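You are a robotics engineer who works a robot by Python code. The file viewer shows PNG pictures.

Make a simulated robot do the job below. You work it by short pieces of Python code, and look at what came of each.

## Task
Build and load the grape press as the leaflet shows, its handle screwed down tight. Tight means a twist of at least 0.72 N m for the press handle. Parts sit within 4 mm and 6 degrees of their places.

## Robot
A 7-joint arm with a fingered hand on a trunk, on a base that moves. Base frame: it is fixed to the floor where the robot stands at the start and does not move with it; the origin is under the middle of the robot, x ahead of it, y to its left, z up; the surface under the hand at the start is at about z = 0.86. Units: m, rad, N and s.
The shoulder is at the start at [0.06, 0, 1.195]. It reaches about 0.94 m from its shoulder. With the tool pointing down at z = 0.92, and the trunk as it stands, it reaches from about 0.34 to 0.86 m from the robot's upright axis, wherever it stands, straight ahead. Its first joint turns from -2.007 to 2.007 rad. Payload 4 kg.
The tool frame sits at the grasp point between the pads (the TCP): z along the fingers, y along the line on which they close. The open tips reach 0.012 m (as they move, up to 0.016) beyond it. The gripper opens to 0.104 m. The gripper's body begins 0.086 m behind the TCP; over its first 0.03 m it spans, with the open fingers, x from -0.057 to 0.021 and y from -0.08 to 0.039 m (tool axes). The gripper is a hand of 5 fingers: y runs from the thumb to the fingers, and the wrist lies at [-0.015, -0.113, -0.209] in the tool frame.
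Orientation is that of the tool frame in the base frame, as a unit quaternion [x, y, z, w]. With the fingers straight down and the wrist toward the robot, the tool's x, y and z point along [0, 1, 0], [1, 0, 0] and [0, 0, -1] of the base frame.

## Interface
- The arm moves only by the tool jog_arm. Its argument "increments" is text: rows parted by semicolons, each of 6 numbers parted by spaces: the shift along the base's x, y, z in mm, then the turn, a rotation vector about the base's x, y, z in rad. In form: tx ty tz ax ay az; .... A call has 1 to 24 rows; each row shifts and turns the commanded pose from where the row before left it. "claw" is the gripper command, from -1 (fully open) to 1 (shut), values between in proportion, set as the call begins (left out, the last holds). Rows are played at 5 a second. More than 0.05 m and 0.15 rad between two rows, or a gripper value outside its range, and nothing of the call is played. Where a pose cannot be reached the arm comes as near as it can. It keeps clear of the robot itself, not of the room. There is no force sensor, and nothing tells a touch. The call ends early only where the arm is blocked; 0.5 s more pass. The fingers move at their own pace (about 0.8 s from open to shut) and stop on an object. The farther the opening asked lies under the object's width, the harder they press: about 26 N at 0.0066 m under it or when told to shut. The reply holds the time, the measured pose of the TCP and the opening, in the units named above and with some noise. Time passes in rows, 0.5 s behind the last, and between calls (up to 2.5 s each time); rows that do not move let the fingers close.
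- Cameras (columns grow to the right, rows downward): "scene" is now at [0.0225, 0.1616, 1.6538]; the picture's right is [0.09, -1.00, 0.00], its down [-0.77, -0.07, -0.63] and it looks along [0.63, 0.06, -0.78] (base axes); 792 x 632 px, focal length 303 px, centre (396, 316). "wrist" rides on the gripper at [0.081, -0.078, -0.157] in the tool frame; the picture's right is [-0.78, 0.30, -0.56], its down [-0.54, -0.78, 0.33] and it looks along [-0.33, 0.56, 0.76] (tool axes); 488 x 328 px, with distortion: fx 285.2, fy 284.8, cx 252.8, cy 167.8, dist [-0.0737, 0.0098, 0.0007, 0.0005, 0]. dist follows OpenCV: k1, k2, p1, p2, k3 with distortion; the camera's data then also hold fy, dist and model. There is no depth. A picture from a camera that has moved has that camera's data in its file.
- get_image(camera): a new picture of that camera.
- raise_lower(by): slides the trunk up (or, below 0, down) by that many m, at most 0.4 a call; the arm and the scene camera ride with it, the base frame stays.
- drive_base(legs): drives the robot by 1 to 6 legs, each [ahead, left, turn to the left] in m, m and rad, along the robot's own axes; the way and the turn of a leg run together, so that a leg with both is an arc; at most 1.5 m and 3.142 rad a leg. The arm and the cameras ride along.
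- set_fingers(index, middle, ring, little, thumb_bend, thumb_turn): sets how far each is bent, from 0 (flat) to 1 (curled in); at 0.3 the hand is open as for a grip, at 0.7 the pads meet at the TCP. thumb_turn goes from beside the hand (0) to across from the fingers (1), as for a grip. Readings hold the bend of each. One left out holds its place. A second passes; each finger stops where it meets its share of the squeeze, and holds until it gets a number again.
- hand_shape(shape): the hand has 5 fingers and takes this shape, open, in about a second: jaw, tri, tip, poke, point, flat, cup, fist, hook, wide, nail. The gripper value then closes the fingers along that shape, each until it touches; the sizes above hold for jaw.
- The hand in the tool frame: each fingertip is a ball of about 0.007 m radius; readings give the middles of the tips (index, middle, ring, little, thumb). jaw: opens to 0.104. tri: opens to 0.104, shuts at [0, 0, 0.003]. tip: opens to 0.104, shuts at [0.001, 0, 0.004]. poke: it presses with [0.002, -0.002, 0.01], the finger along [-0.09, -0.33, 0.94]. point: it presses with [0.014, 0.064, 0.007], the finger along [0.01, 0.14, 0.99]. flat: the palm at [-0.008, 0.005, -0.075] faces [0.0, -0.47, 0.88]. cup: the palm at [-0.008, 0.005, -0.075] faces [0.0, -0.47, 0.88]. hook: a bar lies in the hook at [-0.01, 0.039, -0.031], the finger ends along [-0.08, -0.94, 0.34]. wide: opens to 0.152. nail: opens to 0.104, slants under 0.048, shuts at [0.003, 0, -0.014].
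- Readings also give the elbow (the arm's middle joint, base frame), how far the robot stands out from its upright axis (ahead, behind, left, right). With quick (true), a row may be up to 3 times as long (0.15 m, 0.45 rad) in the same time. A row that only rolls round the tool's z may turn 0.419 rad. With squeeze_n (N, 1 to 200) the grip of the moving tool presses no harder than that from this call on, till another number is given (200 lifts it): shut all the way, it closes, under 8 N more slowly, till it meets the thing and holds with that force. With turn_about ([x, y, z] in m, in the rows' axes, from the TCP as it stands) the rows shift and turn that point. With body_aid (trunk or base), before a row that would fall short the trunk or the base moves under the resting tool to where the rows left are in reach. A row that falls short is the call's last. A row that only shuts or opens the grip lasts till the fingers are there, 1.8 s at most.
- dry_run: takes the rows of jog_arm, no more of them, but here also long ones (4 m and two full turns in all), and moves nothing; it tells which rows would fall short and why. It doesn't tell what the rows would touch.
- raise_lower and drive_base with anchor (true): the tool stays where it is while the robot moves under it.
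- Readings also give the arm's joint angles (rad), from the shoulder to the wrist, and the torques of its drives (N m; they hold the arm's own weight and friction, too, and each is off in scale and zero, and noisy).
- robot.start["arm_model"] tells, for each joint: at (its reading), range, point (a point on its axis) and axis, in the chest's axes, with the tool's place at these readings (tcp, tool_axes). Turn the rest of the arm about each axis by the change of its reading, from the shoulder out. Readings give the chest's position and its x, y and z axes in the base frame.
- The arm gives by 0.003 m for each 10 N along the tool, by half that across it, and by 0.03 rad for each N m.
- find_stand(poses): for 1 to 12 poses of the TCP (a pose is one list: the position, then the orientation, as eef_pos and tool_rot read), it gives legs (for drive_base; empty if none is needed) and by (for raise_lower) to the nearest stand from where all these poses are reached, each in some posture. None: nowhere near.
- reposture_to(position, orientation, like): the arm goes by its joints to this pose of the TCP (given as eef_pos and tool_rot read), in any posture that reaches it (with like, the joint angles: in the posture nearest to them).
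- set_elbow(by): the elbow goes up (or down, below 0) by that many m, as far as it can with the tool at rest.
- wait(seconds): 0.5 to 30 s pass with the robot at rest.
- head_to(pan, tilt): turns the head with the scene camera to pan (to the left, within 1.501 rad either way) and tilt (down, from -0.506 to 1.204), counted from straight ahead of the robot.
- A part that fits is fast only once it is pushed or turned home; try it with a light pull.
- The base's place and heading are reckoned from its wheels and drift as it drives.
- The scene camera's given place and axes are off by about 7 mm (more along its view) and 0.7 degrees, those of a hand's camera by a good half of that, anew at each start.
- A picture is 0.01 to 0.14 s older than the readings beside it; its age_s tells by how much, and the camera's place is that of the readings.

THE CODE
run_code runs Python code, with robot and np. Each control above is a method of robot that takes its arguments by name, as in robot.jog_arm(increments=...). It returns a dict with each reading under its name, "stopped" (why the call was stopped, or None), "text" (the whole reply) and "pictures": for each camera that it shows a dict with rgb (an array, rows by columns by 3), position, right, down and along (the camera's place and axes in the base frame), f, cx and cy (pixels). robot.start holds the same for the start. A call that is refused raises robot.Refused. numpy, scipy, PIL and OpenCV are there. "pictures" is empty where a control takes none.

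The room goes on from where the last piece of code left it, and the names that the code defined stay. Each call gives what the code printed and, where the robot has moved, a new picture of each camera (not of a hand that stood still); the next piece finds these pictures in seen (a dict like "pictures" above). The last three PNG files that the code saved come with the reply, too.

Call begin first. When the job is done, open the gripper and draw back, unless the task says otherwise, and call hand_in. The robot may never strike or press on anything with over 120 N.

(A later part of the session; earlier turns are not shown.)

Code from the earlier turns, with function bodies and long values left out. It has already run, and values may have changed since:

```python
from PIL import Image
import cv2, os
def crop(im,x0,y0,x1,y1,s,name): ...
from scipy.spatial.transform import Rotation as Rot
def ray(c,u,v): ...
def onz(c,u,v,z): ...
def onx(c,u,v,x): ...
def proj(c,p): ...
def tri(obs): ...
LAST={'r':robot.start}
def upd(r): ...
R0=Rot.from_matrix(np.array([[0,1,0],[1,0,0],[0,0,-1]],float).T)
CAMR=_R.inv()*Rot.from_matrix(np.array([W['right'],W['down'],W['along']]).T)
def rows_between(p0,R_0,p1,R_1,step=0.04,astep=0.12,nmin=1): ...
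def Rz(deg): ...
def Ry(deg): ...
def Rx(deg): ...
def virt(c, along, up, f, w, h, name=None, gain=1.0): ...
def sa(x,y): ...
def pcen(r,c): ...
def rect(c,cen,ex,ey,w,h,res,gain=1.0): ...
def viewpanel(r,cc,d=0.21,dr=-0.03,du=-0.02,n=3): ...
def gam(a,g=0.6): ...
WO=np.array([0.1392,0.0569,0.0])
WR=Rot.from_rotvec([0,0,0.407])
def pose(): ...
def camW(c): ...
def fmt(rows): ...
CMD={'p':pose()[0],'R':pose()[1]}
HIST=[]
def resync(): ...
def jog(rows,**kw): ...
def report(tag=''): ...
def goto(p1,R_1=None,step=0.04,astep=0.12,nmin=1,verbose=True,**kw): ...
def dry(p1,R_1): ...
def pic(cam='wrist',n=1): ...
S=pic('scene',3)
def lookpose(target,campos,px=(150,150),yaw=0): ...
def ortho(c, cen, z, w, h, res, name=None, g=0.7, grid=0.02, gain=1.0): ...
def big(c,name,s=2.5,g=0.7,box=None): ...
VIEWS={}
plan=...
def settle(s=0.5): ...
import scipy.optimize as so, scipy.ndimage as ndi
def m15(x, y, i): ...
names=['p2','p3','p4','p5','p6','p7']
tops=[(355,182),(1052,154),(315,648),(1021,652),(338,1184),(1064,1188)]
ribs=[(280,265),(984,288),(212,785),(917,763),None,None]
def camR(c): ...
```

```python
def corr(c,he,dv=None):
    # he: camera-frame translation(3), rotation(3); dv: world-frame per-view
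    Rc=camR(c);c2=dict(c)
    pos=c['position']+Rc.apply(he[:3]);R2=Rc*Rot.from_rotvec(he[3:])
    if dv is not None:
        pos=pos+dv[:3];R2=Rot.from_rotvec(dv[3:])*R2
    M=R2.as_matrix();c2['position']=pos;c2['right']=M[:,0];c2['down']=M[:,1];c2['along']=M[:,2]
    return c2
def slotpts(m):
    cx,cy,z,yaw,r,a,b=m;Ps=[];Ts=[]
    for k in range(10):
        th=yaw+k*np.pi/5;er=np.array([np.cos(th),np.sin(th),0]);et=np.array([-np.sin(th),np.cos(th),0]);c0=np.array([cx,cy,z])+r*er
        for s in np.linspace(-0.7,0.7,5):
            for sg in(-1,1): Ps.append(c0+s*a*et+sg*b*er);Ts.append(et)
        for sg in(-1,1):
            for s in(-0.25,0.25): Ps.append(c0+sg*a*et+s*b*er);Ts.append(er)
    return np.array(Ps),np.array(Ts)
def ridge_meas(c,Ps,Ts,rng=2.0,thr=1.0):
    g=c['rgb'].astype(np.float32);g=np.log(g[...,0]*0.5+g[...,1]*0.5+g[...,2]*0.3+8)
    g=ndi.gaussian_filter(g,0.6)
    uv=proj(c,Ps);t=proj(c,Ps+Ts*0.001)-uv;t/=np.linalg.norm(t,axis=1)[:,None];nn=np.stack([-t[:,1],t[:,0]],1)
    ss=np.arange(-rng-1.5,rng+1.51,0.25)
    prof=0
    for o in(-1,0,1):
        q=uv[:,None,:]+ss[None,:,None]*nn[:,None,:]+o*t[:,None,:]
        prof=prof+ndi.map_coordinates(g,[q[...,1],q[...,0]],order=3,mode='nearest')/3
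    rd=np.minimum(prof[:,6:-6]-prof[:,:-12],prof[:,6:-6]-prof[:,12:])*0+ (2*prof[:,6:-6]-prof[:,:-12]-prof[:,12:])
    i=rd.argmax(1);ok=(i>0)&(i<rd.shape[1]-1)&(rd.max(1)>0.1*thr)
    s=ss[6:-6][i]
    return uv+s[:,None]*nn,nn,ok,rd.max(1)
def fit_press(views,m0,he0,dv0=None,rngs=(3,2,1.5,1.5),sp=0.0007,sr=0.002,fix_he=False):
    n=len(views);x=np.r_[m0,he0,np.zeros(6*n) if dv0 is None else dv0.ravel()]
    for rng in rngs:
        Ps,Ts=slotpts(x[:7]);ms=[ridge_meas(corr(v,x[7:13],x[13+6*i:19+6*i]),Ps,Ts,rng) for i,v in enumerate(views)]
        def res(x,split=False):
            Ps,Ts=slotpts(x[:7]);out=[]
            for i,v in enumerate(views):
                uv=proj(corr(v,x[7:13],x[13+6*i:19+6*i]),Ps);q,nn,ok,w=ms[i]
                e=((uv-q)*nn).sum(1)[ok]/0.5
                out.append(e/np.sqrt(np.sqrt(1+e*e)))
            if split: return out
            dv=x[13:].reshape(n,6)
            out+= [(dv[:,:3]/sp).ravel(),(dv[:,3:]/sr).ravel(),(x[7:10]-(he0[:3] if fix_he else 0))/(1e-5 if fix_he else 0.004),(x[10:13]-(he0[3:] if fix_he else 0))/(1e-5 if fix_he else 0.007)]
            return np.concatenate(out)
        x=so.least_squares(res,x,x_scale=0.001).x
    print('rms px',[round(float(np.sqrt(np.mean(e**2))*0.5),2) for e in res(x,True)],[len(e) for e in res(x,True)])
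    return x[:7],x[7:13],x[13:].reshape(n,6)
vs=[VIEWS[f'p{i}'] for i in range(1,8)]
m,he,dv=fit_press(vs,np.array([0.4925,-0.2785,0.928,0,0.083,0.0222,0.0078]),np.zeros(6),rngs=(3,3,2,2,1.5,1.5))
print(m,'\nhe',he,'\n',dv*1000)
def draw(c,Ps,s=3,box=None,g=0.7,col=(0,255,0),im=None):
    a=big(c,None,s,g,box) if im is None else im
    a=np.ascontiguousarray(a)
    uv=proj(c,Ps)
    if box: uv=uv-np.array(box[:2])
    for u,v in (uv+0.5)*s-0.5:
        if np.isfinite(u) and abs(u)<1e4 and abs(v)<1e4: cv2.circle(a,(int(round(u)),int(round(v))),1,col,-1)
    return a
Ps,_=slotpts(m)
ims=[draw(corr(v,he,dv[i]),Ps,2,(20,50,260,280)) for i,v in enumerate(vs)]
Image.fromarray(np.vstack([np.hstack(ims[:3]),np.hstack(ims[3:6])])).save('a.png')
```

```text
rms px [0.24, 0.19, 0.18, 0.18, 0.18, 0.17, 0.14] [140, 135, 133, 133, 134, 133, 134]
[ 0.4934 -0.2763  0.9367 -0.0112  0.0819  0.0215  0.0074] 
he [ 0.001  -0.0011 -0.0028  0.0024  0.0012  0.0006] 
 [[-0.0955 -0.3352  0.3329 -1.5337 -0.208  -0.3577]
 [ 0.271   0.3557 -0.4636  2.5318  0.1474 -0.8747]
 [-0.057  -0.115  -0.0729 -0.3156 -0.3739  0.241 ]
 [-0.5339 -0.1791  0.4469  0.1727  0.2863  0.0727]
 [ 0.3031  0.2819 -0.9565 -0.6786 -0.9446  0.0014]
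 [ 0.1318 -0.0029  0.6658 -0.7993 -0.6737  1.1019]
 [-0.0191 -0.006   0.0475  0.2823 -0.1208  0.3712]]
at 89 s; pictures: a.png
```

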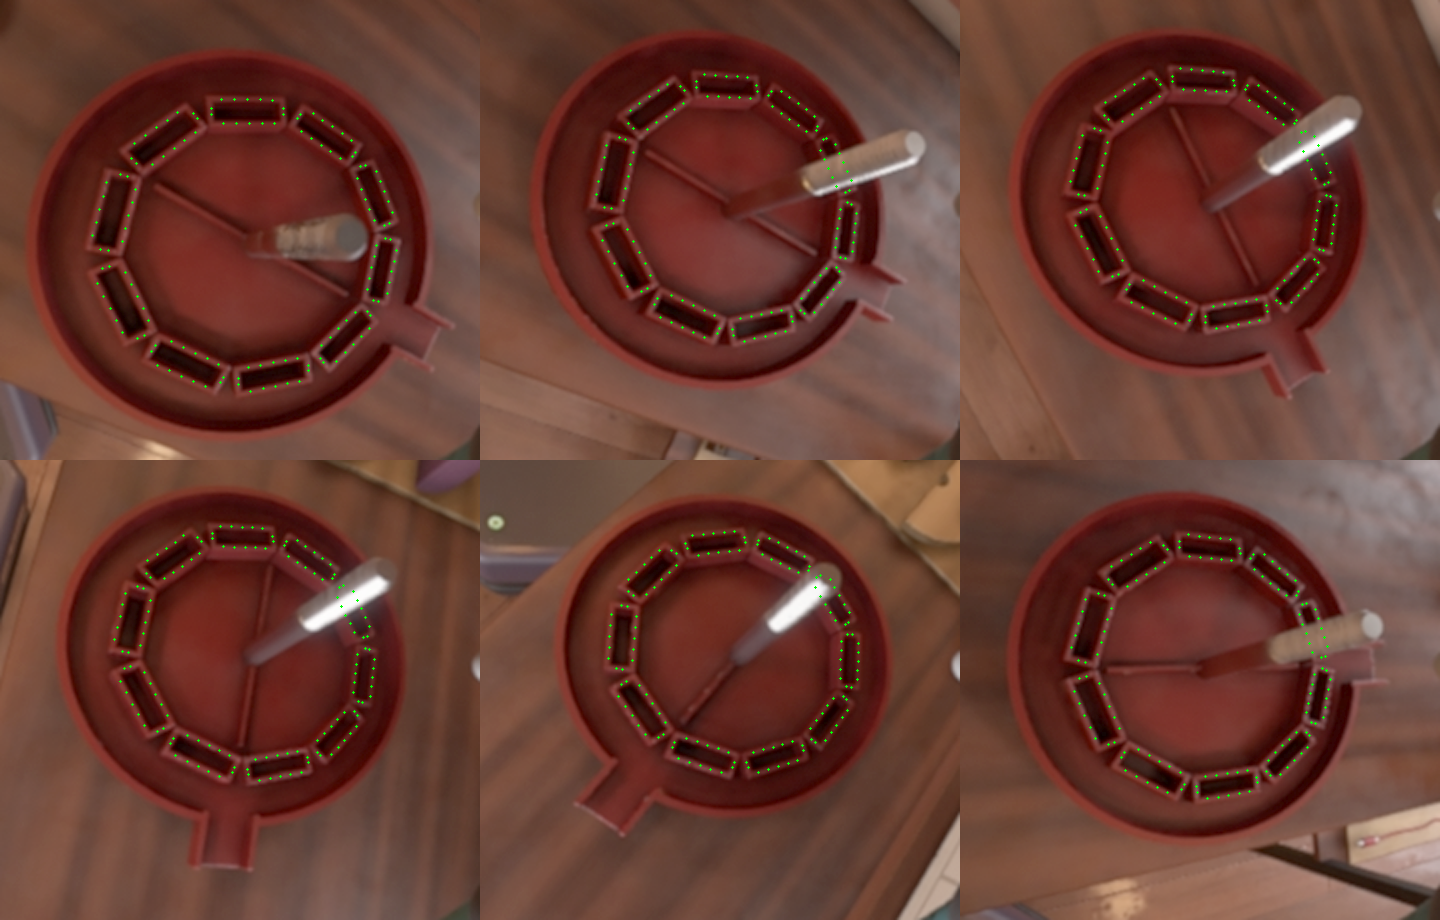

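```python
HE=he.copy();PM=m.copy()
resync()
def jog(rows,**kw):
    r=None
    for i in range(0,len(rows),24):
        ch=rows[i:i+24]
        r=upd(robot.jog_arm(increments=fmt(ch),**kw))
        for w in ch:
            CMD['p']=CMD['p']+np.array(w[:3])/1000; CMD['R']=Rot.from_rotvec(w[3:])*CMD['R']
        p,R=pose()
        e=p-CMD['p'];er=(R*CMD['R'].inv()).as_rotvec()
        HIST.append(np.r_[e,er])
        extra=[l for l in r['text'].split('\n') if l.split(':')[0] not in r]
        if extra: print('NOTE',extra)
        if r['stopped'] or np.linalg.norm(e)>0.02 or np.linalg.norm(er)>0.08:
            print('STOPPED:',r['stopped'],'err',e,er); resync(); raise RuntimeError('move fell short')
    return r
PAIRS=[(c['meas'],c['position'],camR(c)) for c in VIEWS.values()]
def pic(cam='wrist',n=1):
    cs=[robot.get_image(camera=cam)['pictures'][cam] for i in range(n)]
    c=camW(cs[0])
    if n>1: c['rgb']=np.mean([x['rgb'].astype(np.float32) for x in cs],0).round().astype(np.uint8)
    c['cmd']=(CMD['p'].copy(),CMD['R']);c['meas']=pose();c['q']=np.array(LAST['r']['joint angles']);c['tips']=np.array(LAST['r']['fingertips'])
    if cam=='wrist':
        raw={k:c[k] for k in('position','right','down','along')}
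        PAIRS.append((c['meas'],c['position'],camR(c)))
        c=corr(c,HE);c['raw']=raw
    return c
for n in list(VIEWS):
    raw={k:VIEWS[n][k] for k in('position','right','down','along')};VIEWS[n]=corr(VIEWS[n],HE);VIEWS[n]['raw']=raw
goto([0.45,-0.1,1.19],R0)
plan=[('b1',[0.50,0.04,0.88],[0.46,0.06,1.22],(150,160),0),
('b2',[0.66,0.04,0.88],[0.58,0.10,1.25],(150,160),0),
('b3',[0.68,0.22,0.88],[0.60,0.26,1.27],(150,160),0),
('b4',[0.62,0.36,0.88],[0.56,0.40,1.25],(150,160),0),
('b5',[0.46,0.32,0.88],[0.44,0.36,1.22],(150,160),0),
('b6',[0.46,0.20,0.88],[0.42,0.22,1.22],(150,160),0)]
for n,t,cp,px,yaw in plan:
    p,R=lookpose(t,cp,px=px,yaw=yaw);print(n,p)
    goto(p,R);settle();VIEWS[n]=pic('wrist',3)
Image.fromarray(np.vstack([np.hstack([big(VIEWS[a],None,1.5,0.8),big(VIEWS[b],None,1.5,0.8)]) for a,b in [('b1','b2'),('b3','b4'),('b5','b6')]])).save('a.png')
```

```text
cmd [ 0.45 -0.1   1.19] err mm [-2.6  0.1 -1.5] deg [ 0.2  0.1 -0.1] w 0.0968 q [-0.59 -0.1  -0.94  2.06  0.29  0.56 -0.58]
b1 [ 0.4781 -0.025   1.0464]
 cmd [ 0.4781 -0.025   1.0464] err mm [-2.   1.9  1.6] deg [ 0.3  0.2 -0.2] w 0.0968 q [-0.56  0.49 -0.82  1.96  0.66  0.63 -0.62]
b2 [ 0.6121 -0.0018  1.0878]
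 cmd [ 0.6121 -0.0018  1.0878] err mm [-1.5 -0.5  0.3] deg [ 0.3  0.5 -0.2] w 0.0968 q [-0.59  0.72 -0.87  1.52  0.64  0.76 -0.39]
b3 [0.632  0.1678 1.1021]
 cmd [0.632  0.1678 1.1021] err mm [-2.1  0.1 -0.7] deg [-0.1  0.2  0. ] w 0.0968 q [-0.83  0.84 -0.91  1.31  0.62  0.91 -0.05]
b4 [0.5846 0.3067 1.0815]
 cmd [0.5846 0.3067 1.0815] err mm [-1.4 -0.6  0.2] deg [ 0.2  0.2 -0. ] w 0.0968 q [-1.05  0.93 -0.92  1.21  0.58  1.    0.25]
b5 [0.4465 0.2649 1.0508]
 cmd [0.4465 0.2649 1.0508] err mm [-1.6 -2.1 -0.6] deg [ 0.2 -0.2  0. ] w 0.0968 q [-1.33  0.72 -0.97  1.73  0.53  0.83  0.23]
b6 [0.4381 0.135  1.0464]
 cmd [0.4381 0.135  1.0464] err mm [-3.5 -0.9  0.5] deg [-0.1 -0.   0.1] w 0.0968 q [-1.17  0.5  -0.99  2.04  0.57  0.59 -0.13]
at 112 s; pictures: scene, wrist, a.png
```

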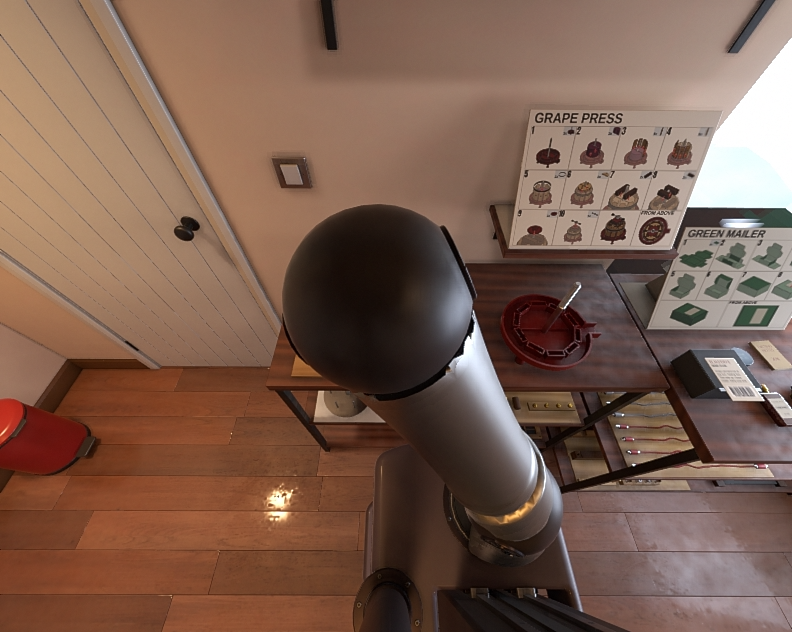

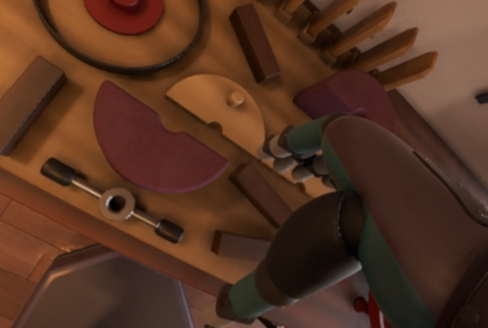

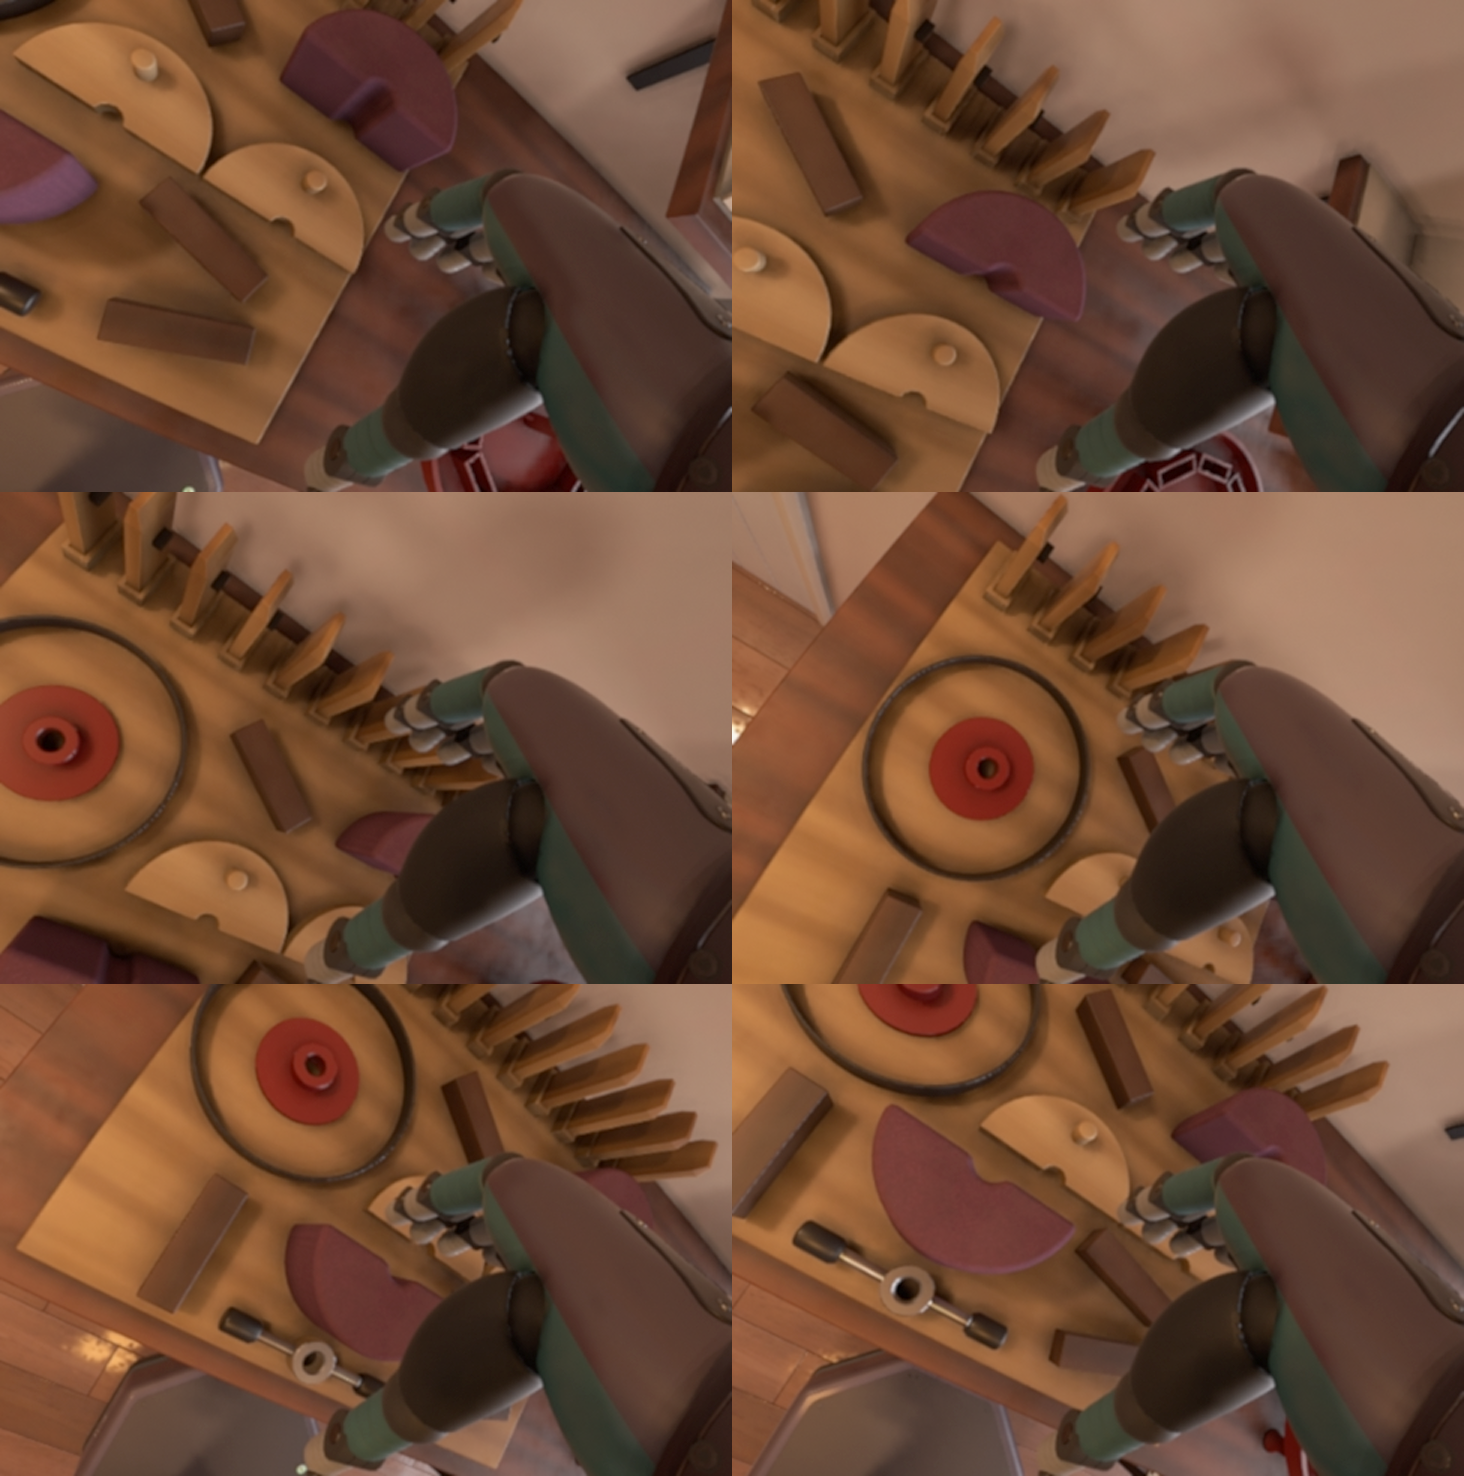

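```python
B=[VIEWS[f'b{i}'] for i in range(1,7)]
def T(name,*pts):
    obs=[]
    for x,y in pts:
        i=int(y//492)*2+int(x//732);obs.append((B[i],*m15(x,y,i)))
    p,e=tri(obs);print(name,p,np.abs(e).max());return p
T('mashA top left corner',(301,42),(918,224))
T('mashA top right corner',(412,169),(1080,319))
T('mashA bottom left',(280,78),(906,241),(336,846),(1172,1134))
T('lid1 knob top',(144,61),(750,257),(238,880),(1087,1130))
T('lid2 knob top',(316,180),(946,355),(1231,938))
T('lid1 left corner',(14,51),(126,891),(1046,895),(370,1209),(981,1128))
T('lid2 right corner',(355,272),(988,432))
T('plate boss',(49,740),(988,768),(315,1065))
T('handle hub',(313,1361),(907,1291))
T('mashB left top',(37,916),(994,924),(328,1224),(892,1105))
T('block far corner',(800,73),(262,720),(475,1072),(1108,990))
T('block far corner2',(826,214),(286,832),(1127,1107),(220,44))
T('board br',(259,443),(498,1466))
T('stave1 top',(1060,497),(134,495))
T('stave3 top',(230,526),(1162,587))
T('stave2 top',(1113,546),(145,500))
T('stave last',(1150,152),(713,1145),(1414,1066))
```

```text
mashA top left corner [0.6431 0.0784 0.932 ] 1.3
mashA top right corner [ 0.639  -0.068   0.9062] 10.7
mashA bottom left [0.6354 0.0777 0.8828] 0.8
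lid1 knob top [0.5725 0.1559 0.9061] 1.2
lid2 knob top [0.5699 0.0115 0.9068] 0.9
lid1 left corner [0.5304 0.2258 0.8892] 1.6
lid2 right corner [ 0.5276 -0.0551  0.8956] 1.4
plate boss [0.603  0.3288 0.8946] 0.3
handle hub [0.3969 0.2066 0.8945] 0.2
mashB left top [0.4969 0.271  0.9271] 7.5
block far corner [0.7002 0.2028 0.8991] 1.2
block far corner2 [0.6246 0.1316 0.8875] 3.9
board br [ 0.3742 -0.059   0.8804] 0.3
stave1 top [0.8044 0.392  0.9346] 18.9
stave3 top [0.7792 0.3033 0.9912] 0.1
stave2 top [0.7581 0.3523 1.0027] 9.2
stave last [ 0.7578 -0.026   1.0155] 11.1
at 112 s; pictures: none, as the robot has not moved
```

```python
a=[ortho(VIEWS[n],(0.67,0.01),0.937,0.2,0.14,0.0003) for n in('b1','b2')]
b=[ortho(VIEWS[n],(0.46,0.21),0.937,0.2,0.14,0.0003) for n in('b5','b6')]
Image.fromarray(np.vstack([np.hstack(a),np.hstack(b)])).save('a.png')
```

```text
at 112 s; pictures: a.png
```

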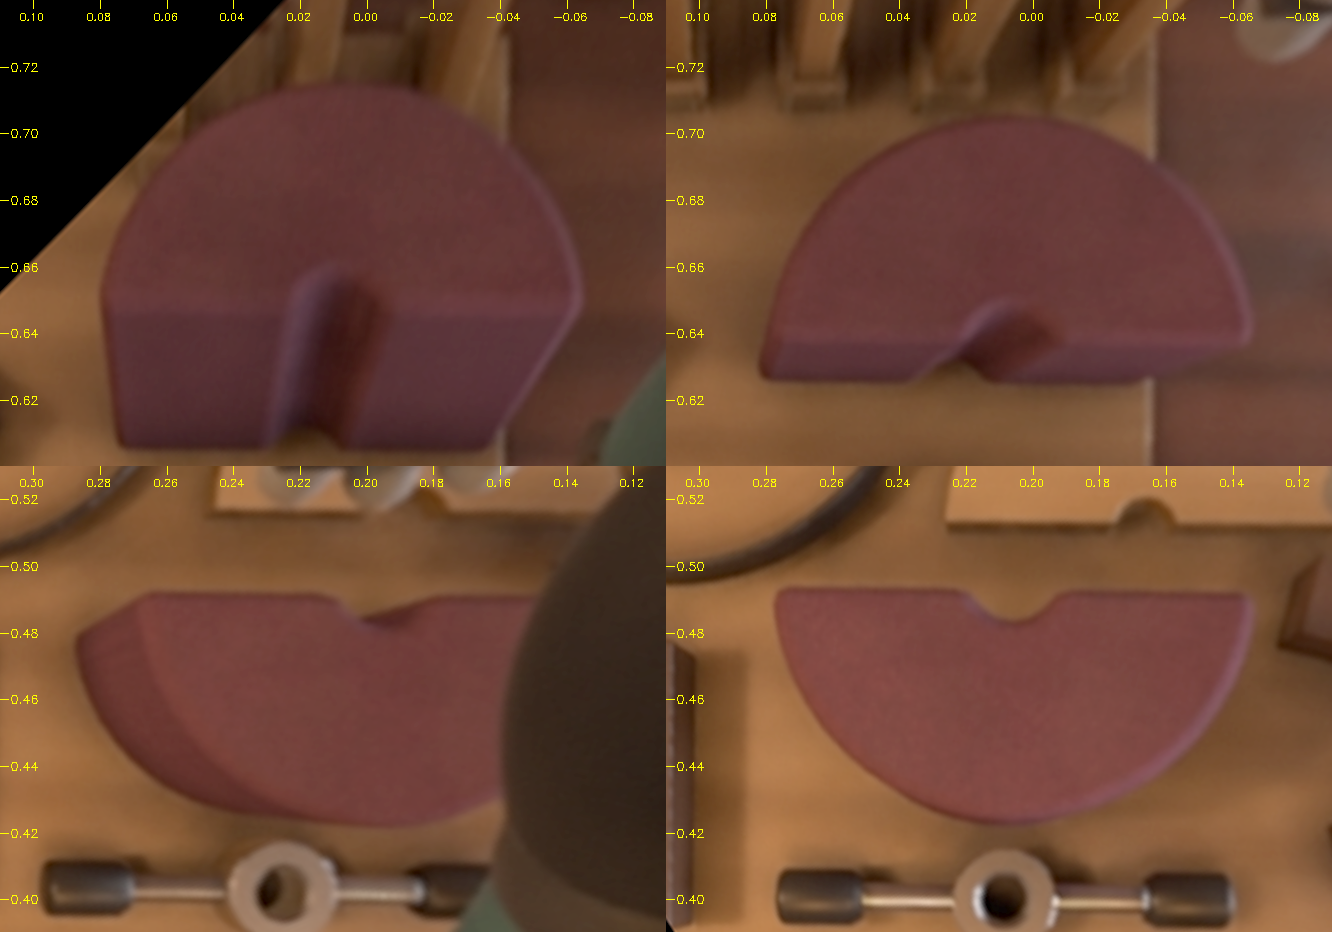

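```python
def edge_meas(c,Ps,Ts,rng=2.0,sig=0.7):
    im=np.log(c['rgb'].astype(np.float32)+10)
    im=[ndi.gaussian_filter(im[...,k],sig) for k in range(3)]
    uv=proj(c,Ps);t=proj(c,Ps+Ts*0.001)-uv;t/=np.linalg.norm(t,axis=1)[:,None]+1e-12;nn=np.stack([-t[:,1],t[:,0]],1)
    ss=np.arange(-rng-0.5,rng+0.51,0.25);gr=0
    for g in im:
        prof=0
        for o in(-1,0,1):
            q=uv[:,None,:]+ss[None,:,None]*nn[:,None,:]+o*t[:,None,:]
            prof=prof+ndi.map_coordinates(g,[q[...,1],q[...,0]],order=3,mode='nearest')/3
        gr=gr+(prof[:,4:]-prof[:,:-4])**2
    gr=np.sqrt(gr);i=gr.argmax(1);H,Wd=im[0].shape
    ok=(i>0)&(i<gr.shape[1]-1)&(gr.max(1)>0.03)&(uv[:,0]>2)&(uv[:,0]<Wd-3)&(uv[:,1]>2)&(uv[:,1]<H-3)
    s=ss[2:-2][i]
    return uv+s[:,None]*nn,nn,ok,gr.max(1)
HANDPOLY=np.array([(255,150),(275,135),(290,123),(335,110),(400,135),(488,215),(488,328),(200,328),(205,300),(225,280),(258,265),(272,235),(295,208),(310,195),(290,182),(270,172),(255,160)],np.float32)
def inhand(uv,poly=HANDPOLY): return np.array([cv2.pointPolygonTest(poly,(float(u),float(v)),True)>-3 for u,v in uv])
def fit_edges(model,x0,views,free=None,rngs=(4,3,2,1.5),mask=inhand,prior=None,verbose=True):
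    # model(x,cam)->(Ps,Ts)
    x=np.array(x0,float);free=list(range(len(x))) if free is None else list(free);x00=x.copy()
    for rng in rngs:
        ms=[]
        for v in views:
            Ps,Ts=model(x,v);q,nn,ok,w=edge_meas(v,Ps,Ts,rng)
            if mask is not None and 'raw' in v: ok&=~mask(q)
            ms.append((q,nn,ok,w))
        def res(y,split=False):
            xx=x.copy();xx[free]=y;out=[]
            for v,(q,nn,ok,w) in zip(views,ms):
                e=((proj(v,model(xx,v)[0])-q)*nn).sum(1)[ok]/0.5
                out.append(e if split else e/np.sqrt(np.sqrt(1+e*e)))
            if split: return out
            if prior is not None: out.append(((xx-x00)/np.array(prior))[free])
            return np.concatenate(out)
        x[free]=so.least_squares(res,x[free],x_scale=0.001).x
    if verbose: print('fit',x,'med px',[round(float(np.median(np.abs(e))*0.5),2) if len(e) else None for e in res(x[free],True)],[len(e) for e in res(x[free],True)])
    return x
def seg(a,b,n=8,m=0.1):
    a=np.array(a,float);b=np.array(b,float);s=np.linspace(m,1-m,n)[:,None];return a+(b-a)*s,np.tile((b-a)/np.linalg.norm(b-a),(n,1))
def arc(c,r,a0,a1,n=20):
    a=np.linspace(a0,a1,n);return np.array(c)+r*np.stack([np.cos(a),np.sin(a),0*a],1),np.stack([-np.sin(a),np.cos(a),0*a],1)
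def cat(L): return np.vstack([l[0] for l in L]),np.vstack([l[1] for l in L])
def show(model,x,views,name,s=3,pad=25,g=0.7,cols=3):
    ims=[]
    for v in views:
        Ps=model(x,v)[0];uv=proj(v,Ps);H,Wd=v['rgb'].shape[:2]
        box=(int(max(0,uv[:,0].min()-pad)),int(max(0,uv[:,1].min()-pad)),int(min(Wd,uv[:,0].max()+pad)),int(min(H,uv[:,1].max()+pad)))
        ims.append(draw(v,Ps,s,box,g))
    return mosaic(ims,name,cols)
def mosaic(ims,name,cols=3):
    h=max(i.shape[0] for i in ims);w=max(i.shape[1] for i in ims);cols=min(cols,len(ims));rows=(len(ims)+cols-1)//cols
    out=np.zeros((h*rows,w*cols,3),np.uint8)
    for k,i in enumerate(ims): out[(k//cols)*h:(k//cols)*h+i.shape[0],(k%cols)*w:(k%cols)*w+i.shape[1]]=i
    Image.fromarray(out).save(name)
def mashA(x,v):
    cx,cy,zt,yaw,R,g,zb=x;e=np.array([np.cos(yaw),np.sin(yaw),0]);t=np.array([-e[1],e[0],0]);c=np.array([cx,cy,zt]);cb=np.array([cx,cy,zb])
    L=[arc(c,R,yaw-1.3,yaw+0.9,24)]
    for s in(-1,1):
        L.append(seg(cb+g*e+s*0.02*t,cb+g*e+s*0.065*t,6));L.append(seg(c+g*e+s*0.02*t,c+g*e+s*0.065*t,6))
        L.append(seg(cb+g*e+s*R*t,c+g*e+s*R*t,5,0.2))
    return cat(L)
xa=fit_edges(mashA,[0.633,0.014,0.956,0,0.067,0.001,0.877],[VIEWS['b1'],VIEWS['b2']],free=[0,1,2,3,4,6])
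show(mashA,xa,[VIEWS['b1'],VIEWS['b2']],'a.png',4)
def mashB(x,v):
    cx,cy,zt,yaw,R,g,zb=x;e=np.array([np.cos(yaw),np.sin(yaw),0]);t=np.array([-e[1],e[0],0]);c=np.array([cx,cy,zt]);cb=np.array([cx,cy,zb])
    L=[arc(c,R,yaw-1.4,yaw+1.4,24)] if v is VIEWS['b6'] else [arc(cb,R,yaw-1.4,yaw-0.5,10),arc(c,R,yaw+0.2,yaw+0.6,5)]
    for s in(-1,1):
        L.append(seg(c+g*e+s*0.02*t,c+g*e+s*0.062*t,6))
    return cat(L)
xb=fit_edges(mashB,[0.489,0.207,0.956,np.pi,0.067,0.001,0.877],[VIEWS['b6'],VIEWS['b5']],free=[0,1,2,3,4,6])
show(mashB,xb,[VIEWS['b6'],VIEWS['b5']],'b.png',4)
```

```text
fit [ 0.6322  0.011   0.9559 -0.0082  0.067   0.001   0.8802] med px [0.25, 0.2] [56, 50]
fit [0.49   0.2064 0.9528 3.1299 0.0679 0.001  0.8827] med px [0.26, 0.13] [34, 22]
at 112 s; pictures: a.png, b.png
```

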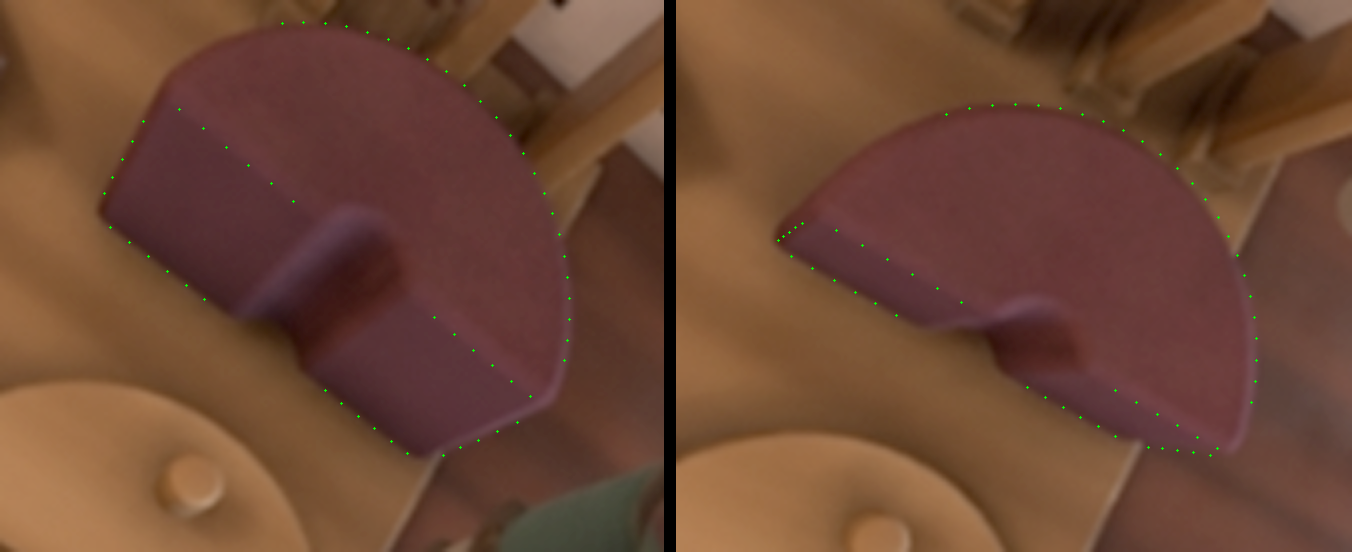

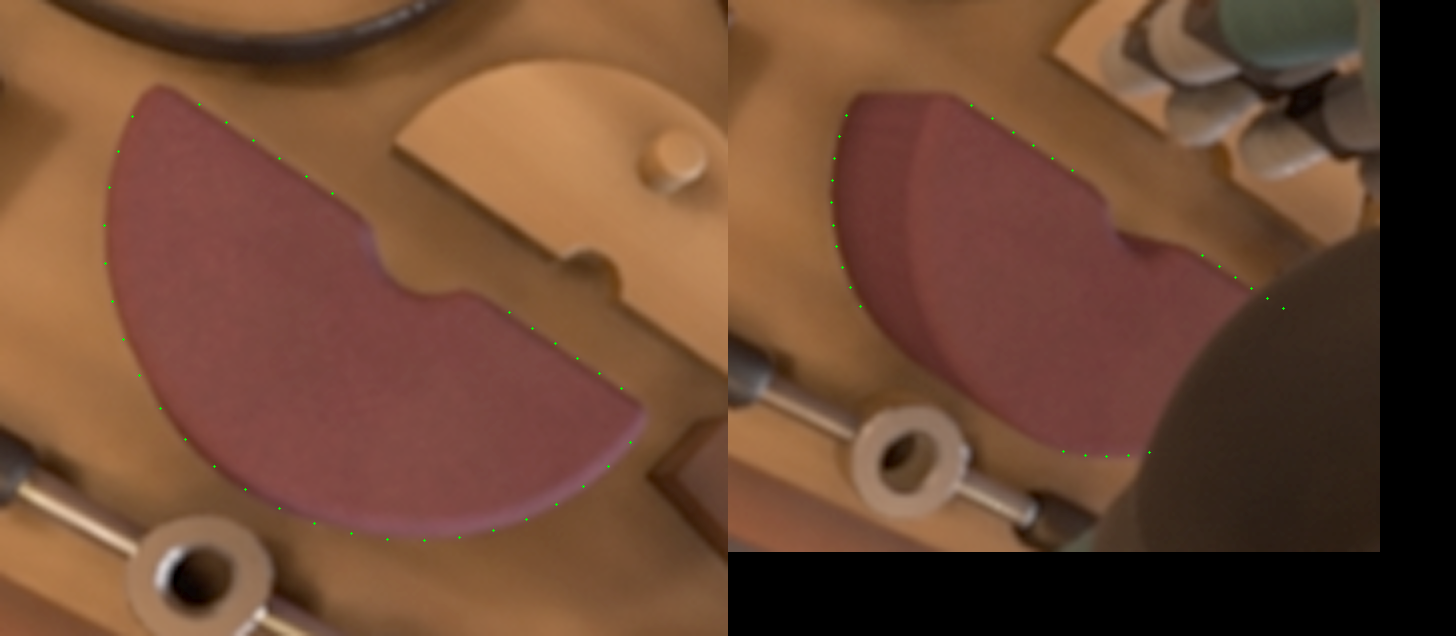

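```python
AM=robot.start['arm_model'];q0=np.array(AM['at']);AX=np.array(AM['axis']);AX/=np.linalg.norm(AX,axis=1)[:,None];PT=np.array(AM['point']);LIM=np.array(AM['range'])
TCP0=np.array(AM['tcp']);TR0=Rot.from_matrix(np.array(AM['tool_axes']).T).as_matrix()
def rodr(a,t):
    K=np.array([[0,-a[2],a[1]],[a[2],0,-a[0]],[-a[1],a[0],0]]);return np.eye(3)+np.sin(t)*K+(1-np.cos(t))*K@K
def fk(q,chest):
    R=np.eye(3);t=np.array(chest,float);pts=[];axs=[]
    for i in range(7):
        pts.append(R@PT[i]+t);axs.append(R@AX[i])
        Ri=rodr(AX[i],q[i]-q0[i]);t=t+R@(PT[i]-Ri@PT[i]);R=R@Ri
    return R@TCP0+t,R@TR0,np.array(pts),np.array(axs)
def chestW(): return WR.inv().apply(np.array(LAST['r']['chest position'])-WO)
def ik(p,R,chest,qi,it=80):
    q=np.array(qi,float);Rm=R.as_matrix();mid=LIM.mean(1);hw=(LIM[:,1]-LIM[:,0])/2
    for k in range(it):
        pp,RR,pts,axs=fk(q,chest)
        e=np.r_[p-pp,Rot.from_matrix(Rm@RR.T).as_rotvec()*0.3]
        J=np.vstack([np.cross(axs,pp-pts).T,axs.T*0.3])
        Ji=J.T@np.linalg.inv(J@J.T+1e-4*np.eye(6))
        g=-((q-mid)/hw)**5*0.15*(k<it-15)
        dq=Ji@e+(np.eye(7)-Ji@J)@g
        dq*=min(1,0.3/np.abs(dq).max())
        q=np.clip(q+dq,LIM[:,0]+0.01,LIM[:,1]-0.01)
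    return q,np.linalg.norm(e),np.min(np.minimum(q-LIM[:,0],LIM[:,1]-q))
def best(p,R,chest):
    out=[]
    for qi in ([0,0.6,0,1.5,0,0.8,0],[0.5,0.7,-0.6,1.4,0.9,1.2,-1.9],[-0.9,0.7,0.6,1.4,-0.9,1.2,1.9]):
        q,e,mg=ik(np.array(p),R,chest,qi);out.append((e>0.002,-mg,e,q))
    o=min(out,key=lambda t:(t[0],t[2] if t[0] else t[1]))
    return ('FAIL %.3f'%o[2] if o[0] else 'ok margin %.2f'%-o[1]),np.round(o[3],2)
print(fk(np.array(LAST['r']['joint angles']),chestW())[0],pose()[0],chestW())
def Rt(yaw,roll=0,pitch=0):
    # roll>0: hand top leans to tool -x ; pitch>0: wrist rises over the TCP (top leans to tool +y)
    return Rz(yaw)*R0*Ry(roll)*Rx(pitch)
print(Rt(0,20).apply([0,0,-1]),Rt(0,0,20).apply([0,0,-1]))
for dz in(0,0.1,0.2):
    ch=chestW()+[0,0,dz];print('trunk',dz)
    for n,p,R in [('A pick chord',[0.657,0.011,0.935],Rt(90,20)),('A place chord',[0.518,-0.276,0.975],Rt(90,20)),('A over',[0.518,-0.276,1.05],Rt(90,20)),
      ('B pick chord',[0.465,0.206,0.935],Rt(-90,20)),('B place',[0.468,-0.276,0.975],Rt(-90,20)),('B over',[0.468,-0.276,1.05],Rt(-90,20)),
      ('stave far +90',[0.745,0.41,0.99],Rt(90)),('stave far -90',[0.745,0.41,0.99],Rt(-90)),('stave mid +90',[0.745,0.2,0.99],Rt(90)),('stave mid -90',[0.745,0.2,0.99],Rt(-90)),('stave near -90',[0.745,0.0,0.99],Rt(-90)),
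      ('slot +72',[0.47,-0.354,1.07],Rt(72)),('slot -72',[0.47,-0.2,1.07],Rt(-72))]:
        print('  ',n,*best(p,R,ch))
r=upd(robot.hand_shape(shape='wide'));print(r['gripper_width'],r['bend'],r['fingertips'])
for cl in(-0.85,-0.7,-0.5,0,-1):
    r=jog([np.zeros(6)],claw=cl);print(cl,r['gripper_width'],r['bend'],r['fingertips'])
```

```text
[0.4332 0.1342 1.0486] [0.4345 0.1337 1.0469] [0.0023 0.0048 1.196 ]
[ 0.     -0.342   0.9397] [0.342  0.     0.9397]
trunk 0
   A pick chord ok margin 0.24 [ 0.23  1.56  0.6   0.28  0.01  1.72 -1.55]
   A place chord ok margin 0.15 [ 0.77  1.36  0.53  0.58 -0.11  1.85 -1.93]
   A over ok margin 0.05 [ 0.77  1.26  0.54  0.57 -0.07  1.96 -1.89]
   B pick chord ok margin 0.75 [-0.54  0.89  0.31  1.73  2.11 -1.17  0.06]
   B place ok margin 0.60 [-0.14  0.79 -0.74  2.05  0.32 -0.08  1.07]
   B over ok margin 0.61 [-0.27  0.62 -0.92  2.05  0.11  0.11  1.18]
   stave far +90 FAIL 0.368 [-0.67  1.64  1.31  0.04 -0.67  1.68 -1.54]
   stave far -90 FAIL 0.481 [-0.42  2.   -0.52  0.04 -0.08  2.    2.06]
   stave mid +90 FAIL 0.051 [-0.14  1.58  1.26  0.04 -0.61  1.53 -1.49]
   stave mid -90 FAIL 0.248 [-0.31  1.76 -0.59  0.04 -0.03  2.    1.92]
   stave near -90 ok margin 0.47 [-0.19  1.32 -0.12  0.51 -0.53  1.45  1.83]
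   slot +72 ok margin 0.49 [ 1.18  1.02  0.66  0.99  0.04  1.52 -1.98]
   slot -72 ok margin 0.67 [-0.73  0.92 -1.4   1.99  0.81  0.57  0.3 ]
trunk 0.1
   A pick chord FAIL 0.115 [ 0.06  1.84  1.25  0.04 -0.65  1.83 -1.7 ]
   A place chord ok margin 0.22 [ 0.74  1.57  0.52  0.45 -0.15  1.79 -2.  ]
   A over ok margin 0.18 [ 0.77  1.41  0.53  0.56 -0.12  1.83 -1.95]
   B pick chord ok margin 0.86 [-0.57  1.14  0.27  1.63  2.   -1.09  0.2 ]
   B place ok margin 0.67 [ 0.04  1.02 -0.5   1.98  0.48 -0.3   0.98]
   B over ok margin 0.61 [-0.09  0.84 -0.67  2.04  0.37 -0.14  1.04]
   stave far +90 FAIL 0.374 [-0.67  1.76  1.38  0.04 -0.66  1.56 -1.62]
   stave far -90 FAIL 0.517 [-0.4   2.12 -0.55  0.04 -0.06  2.    2.14]
   stave mid +90 FAIL 0.106 [-0.2   1.73  1.29  0.04 -0.62  1.46 -1.62]
   stave mid -90 FAIL 0.304 [-0.28  1.91 -0.62  0.04  0.    2.    2.  ]
   stave near -90 ok margin 0.38 [-0.18  1.5  -0.07  0.42 -0.58  1.38  1.9 ]
   slot +72 ok margin 0.64 [ 1.2   1.19  0.69  1.02 -0.07  1.37 -2.02]
   slot -72 ok margin 0.64 [-0.4   0.81 -0.82  2.02 -0.06  0.19  1.16]
trunk 0.2
   A pick chord FAIL 0.322 [-0.14  2.02  1.36  0.04 -0.72  1.95 -1.99]
   A place chord FAIL 0.093 [ 0.7   1.95 -0.99  0.04 -1.8  -1.89  1.15]
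   A over ok margin 0.22 [ 0.72  1.64  0.51  0.37 -0.15  1.79 -2.02]
   B pick chord ok margin 0.94 [-0.59  1.41  0.24  1.45  1.92 -1.03  0.28]
   B place ok margin 0.83 [ 0.15  1.28 -0.35  1.82  0.58 -0.45  0.92]
   B over ok margin 0.71 [ 0.07  1.08 -0.46  1.95  0.51 -0.34  0.97]
   stave far +90 FAIL 0.433 [-0.71  1.87  1.47  0.04 -0.63  1.52 -1.75]
   stave far -90 FAIL 0.575 [-0.37  2.25 -0.59  0.04 -0.05  2.    2.2 ]
   stave mid +90 FAIL 0.239 [-0.28  1.88  1.38  0.04 -0.63  1.45 -1.78]
   stave mid -90 FAIL 0.391 [-0.24  2.08 -0.67  0.04  0.02  2.    2.09]
   stave near -90 FAIL 0.073 [-0.12  1.87 -1.32  0.04  0.66  1.48  1.9 ]
   slot +72 ok margin 0.74 [ 1.2   1.4   0.73  0.96 -0.2   1.27 -2.05]
   slot -72 ok margin 0.70 [-0.33  1.09 -0.71  1.96  0.19  0.    1.08]
0.1503 [0.15, 0.17, 0.15, 0.03, 0.0, 1.0] [[0.0065, 0.0812, -0.0138], [-0.011, 0.0818, -0.0124], [-0.0271, 0.0812, -0.015], [-0.0449, 0.0749, -0.0346], [-0.0009, -0.0832, -0.0135]]
-0.85 0.1407 [0.19, 0.2, 0.18, 0.09, 0.0, 1.0] [[0.0058, 0.0766, -0.0085], [-0.0113, 0.0776, -0.0083], [-0.027, 0.0779, -0.0117], [-0.0436, 0.0724, -0.0313], [-0.0002, -0.078, -0.01]]
-0.7 0.1301 [0.24, 0.23, 0.22, 0.14, 0.0, 1.0] [[0.005, 0.0706, -0.0048], [-0.0105, 0.0709, -0.0034], [-0.0266, 0.0715, -0.0077], [-0.0441, 0.0692, -0.0274], [-0.0003, -0.0715, -0.005]]
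-0.5 0.1146 [0.28, 0.27, 0.27, 0.24, 0.17, 0.97] [[0.0051, 0.0631, -0.0001], [-0.0105, 0.0641, 0.0009], [-0.0266, 0.0653, -0.002], [-0.0436, 0.0616, -0.0221], [-0.0003, -0.0644, -0.0006]]
0 0.0744 [0.41, 0.41, 0.4, 0.41, 0.42, 0.99] [[0.0062, 0.0433, 0.0033], [-0.0108, 0.0456, 0.0043], [-0.0269, 0.0454, 0.0004], [-0.0424, 0.0471, -0.0139], [-0.0006, -0.0448, 0.0031]]
-1 0.1519 [0.15, 0.16, 0.13, 0.0, 0.0, 1.0] [[0.006, 0.0826, -0.0139], [-0.0104, 0.0825, -0.0127], [-0.0275, 0.0843, -0.0175], [-0.0469, 0.0781, -0.038], [0.0008, -0.0824, -0.0152]]
at 122 s; pictures: scene, wrist
```

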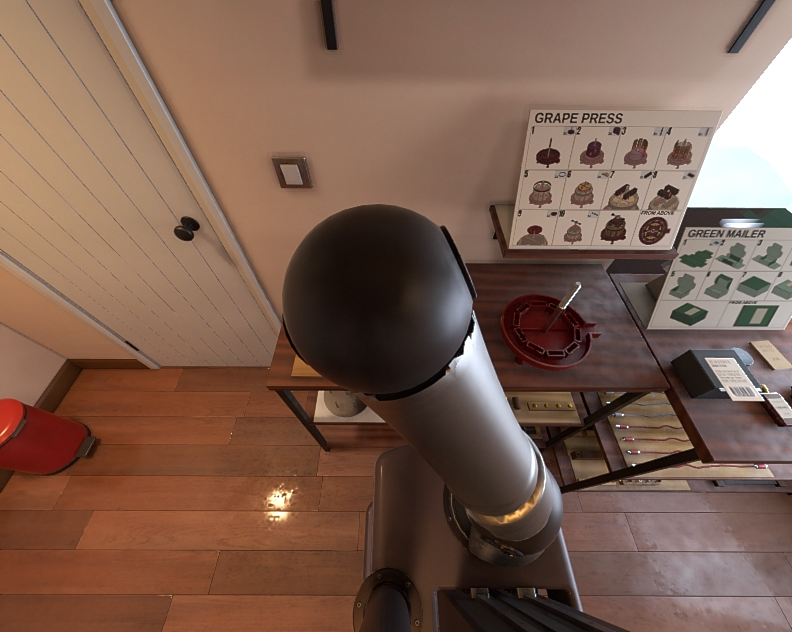

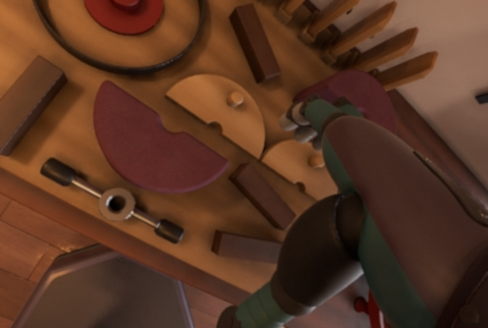

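```python
vs=[corr(VIEWS[f'p{i}'],np.zeros(6),dv[i-1]) for i in range(1,8)]
PC=PM[:2].copy()
def floorm(x,v):
    z,r=x;L=[]
    for k in range(10):
        th=PM[3]+k*np.pi/5;er=np.array([np.cos(th),np.sin(th),0]);et=np.array([-er[1],er[0],0]);c0=np.r_[PC,z]+r*er
        if (v['position']-c0)@er<-0.12: L.append(seg(c0-0.02*et,c0+0.02*et,6))
    return cat(L)
xf=fit_edges(floorm,[0.918,0.073],vs[1:],free=[0],rngs=(2,2,1.5))
show(floorm,xf,vs[1:],'a.png',3)
def rodm(x,v):
    cx,cy,r,tx,ty=x;L=[]
    d=v['position'][:2]-[cx,cy];D=np.linalg.norm(d);d=d/D;n=np.array([-d[1],d[0]])
    for s in(-1,1):
        o=np.array([cx,cy])+r*(s*n*np.sqrt(1-(r/D)**2)+d*r/D)
        L.append(seg(np.r_[o+np.array([tx,ty])*-0.07,1.03],np.r_[o,1.10],10,0))
    return cat(L)
xr=fit_edges(rodm,[0.4934,-0.2763,0.008,0,0],vs,free=[0,1,2],rngs=(3,2,1.5))
show(rodm,xr,vs[:6],'b.png',4)
print('rod top',tri([(vs[i+1],*m15(*t,i)) for i,t in enumerate(tops)]+[(vs[0],489/2.5,419/2.5)]))
print('ledge corner top front',tri([(VIEWS['b1'],*m15(668,217,0)),(S,280+893/4,230+97/4)]))
print('ledge corner',tri([(VIEWS['p4'],*m15(424,553,2)),(S,280+893/4,230+97/4)]))
print('leaflet bl',tri([(VIEWS['p4'],*m15(460,564,2)),(S,280+915/4,230+75/4)]))
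```

```text
fit [0.9144 0.073 ] med px [0.01, 0.24, 0.26, 0.26, 0.26, 0.87] [19, 23, 21, 21, 21, 14]
fit [ 0.4936 -0.2749  0.0087  0.      0.    ] med px [0.31, 0.3, 0.12, 0.57, 0.95, 0.55, 0.68] [18, 20, 20, 20, 9, 18, 20]
rod top (array([ 0.4924, -0.2745,  1.1153]), [array([-0.7,  1.6]), array([1. , 1.7]), array([3. , 0.5]), array([2.6, 0.9]), array([0. , 1.3]), array([-0.7,  2. ]), array([-1. ,  1.7])])
ledge corner top front (array([ 0.5991, -0.1189,  1.1028]), [array([ 5.9, -4.3]), array([-0.1,  2. ])])
ledge corner (array([ 0.6128, -0.1277,  1.0841]), [array([ 7. , -0.6]), array([0.1, 3.7])])
leaflet bl (array([ 0.6293, -0.1406,  1.1006]), [array([ 0.2, -0. ]), array([-0. ,  0.1])])
at 122 s; pictures: a.png, b.png
```

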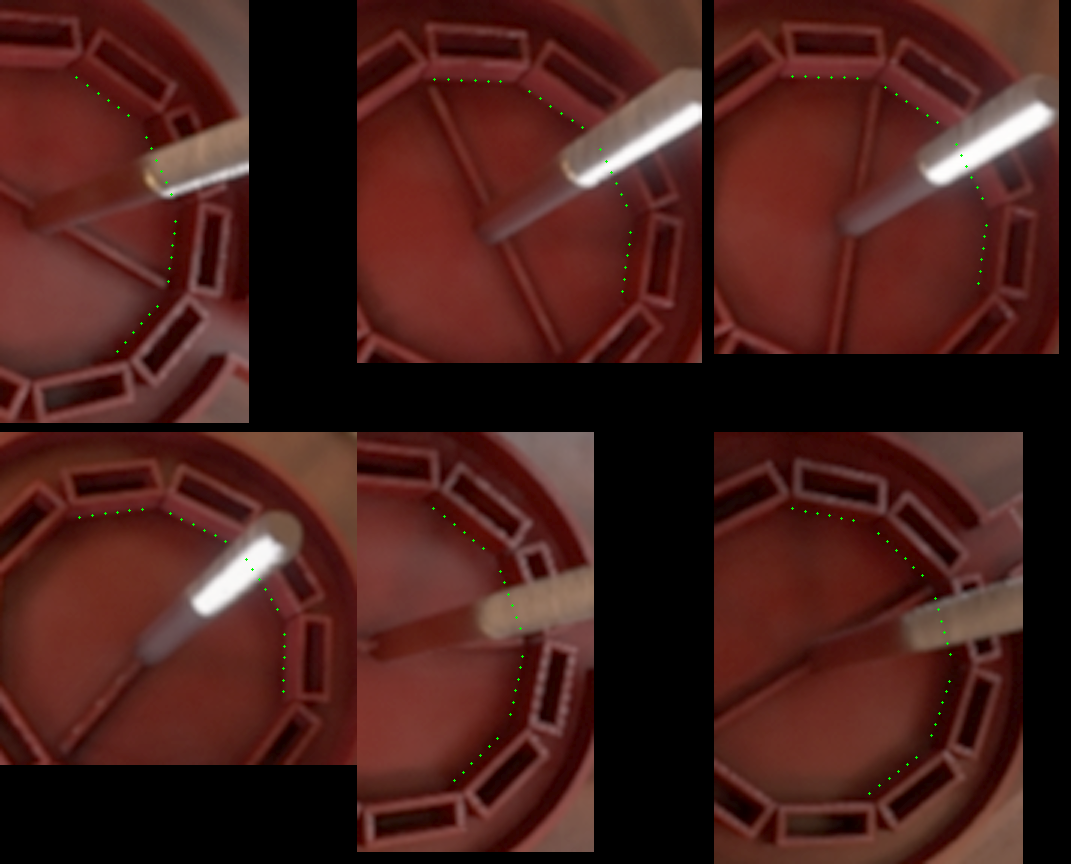

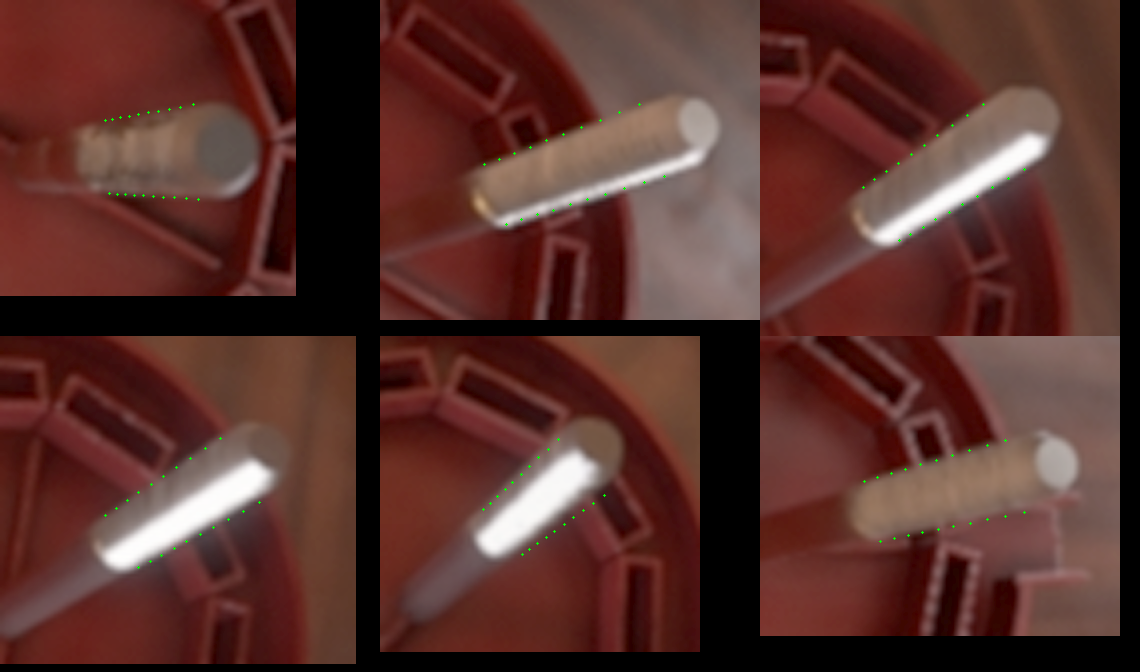

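```python
def ledge(x,v):
    xx,z,z2=x
    return cat([seg([xx,-0.13,z],[xx,-0.5,z],25,0),seg([xx,-0.13,z2],[xx,-0.5,z2],25,0)])
vv=[vs[0],vs[1],vs[2],vs[3],vs[5],vs[6]]
ims=[draw(v,ledge([0.62,1.09,1.07],v)[0],1.5,None) for v in vv]
mosaic(ims,'a.png',2)
```

```text
at 122 s; pictures: a.png
```

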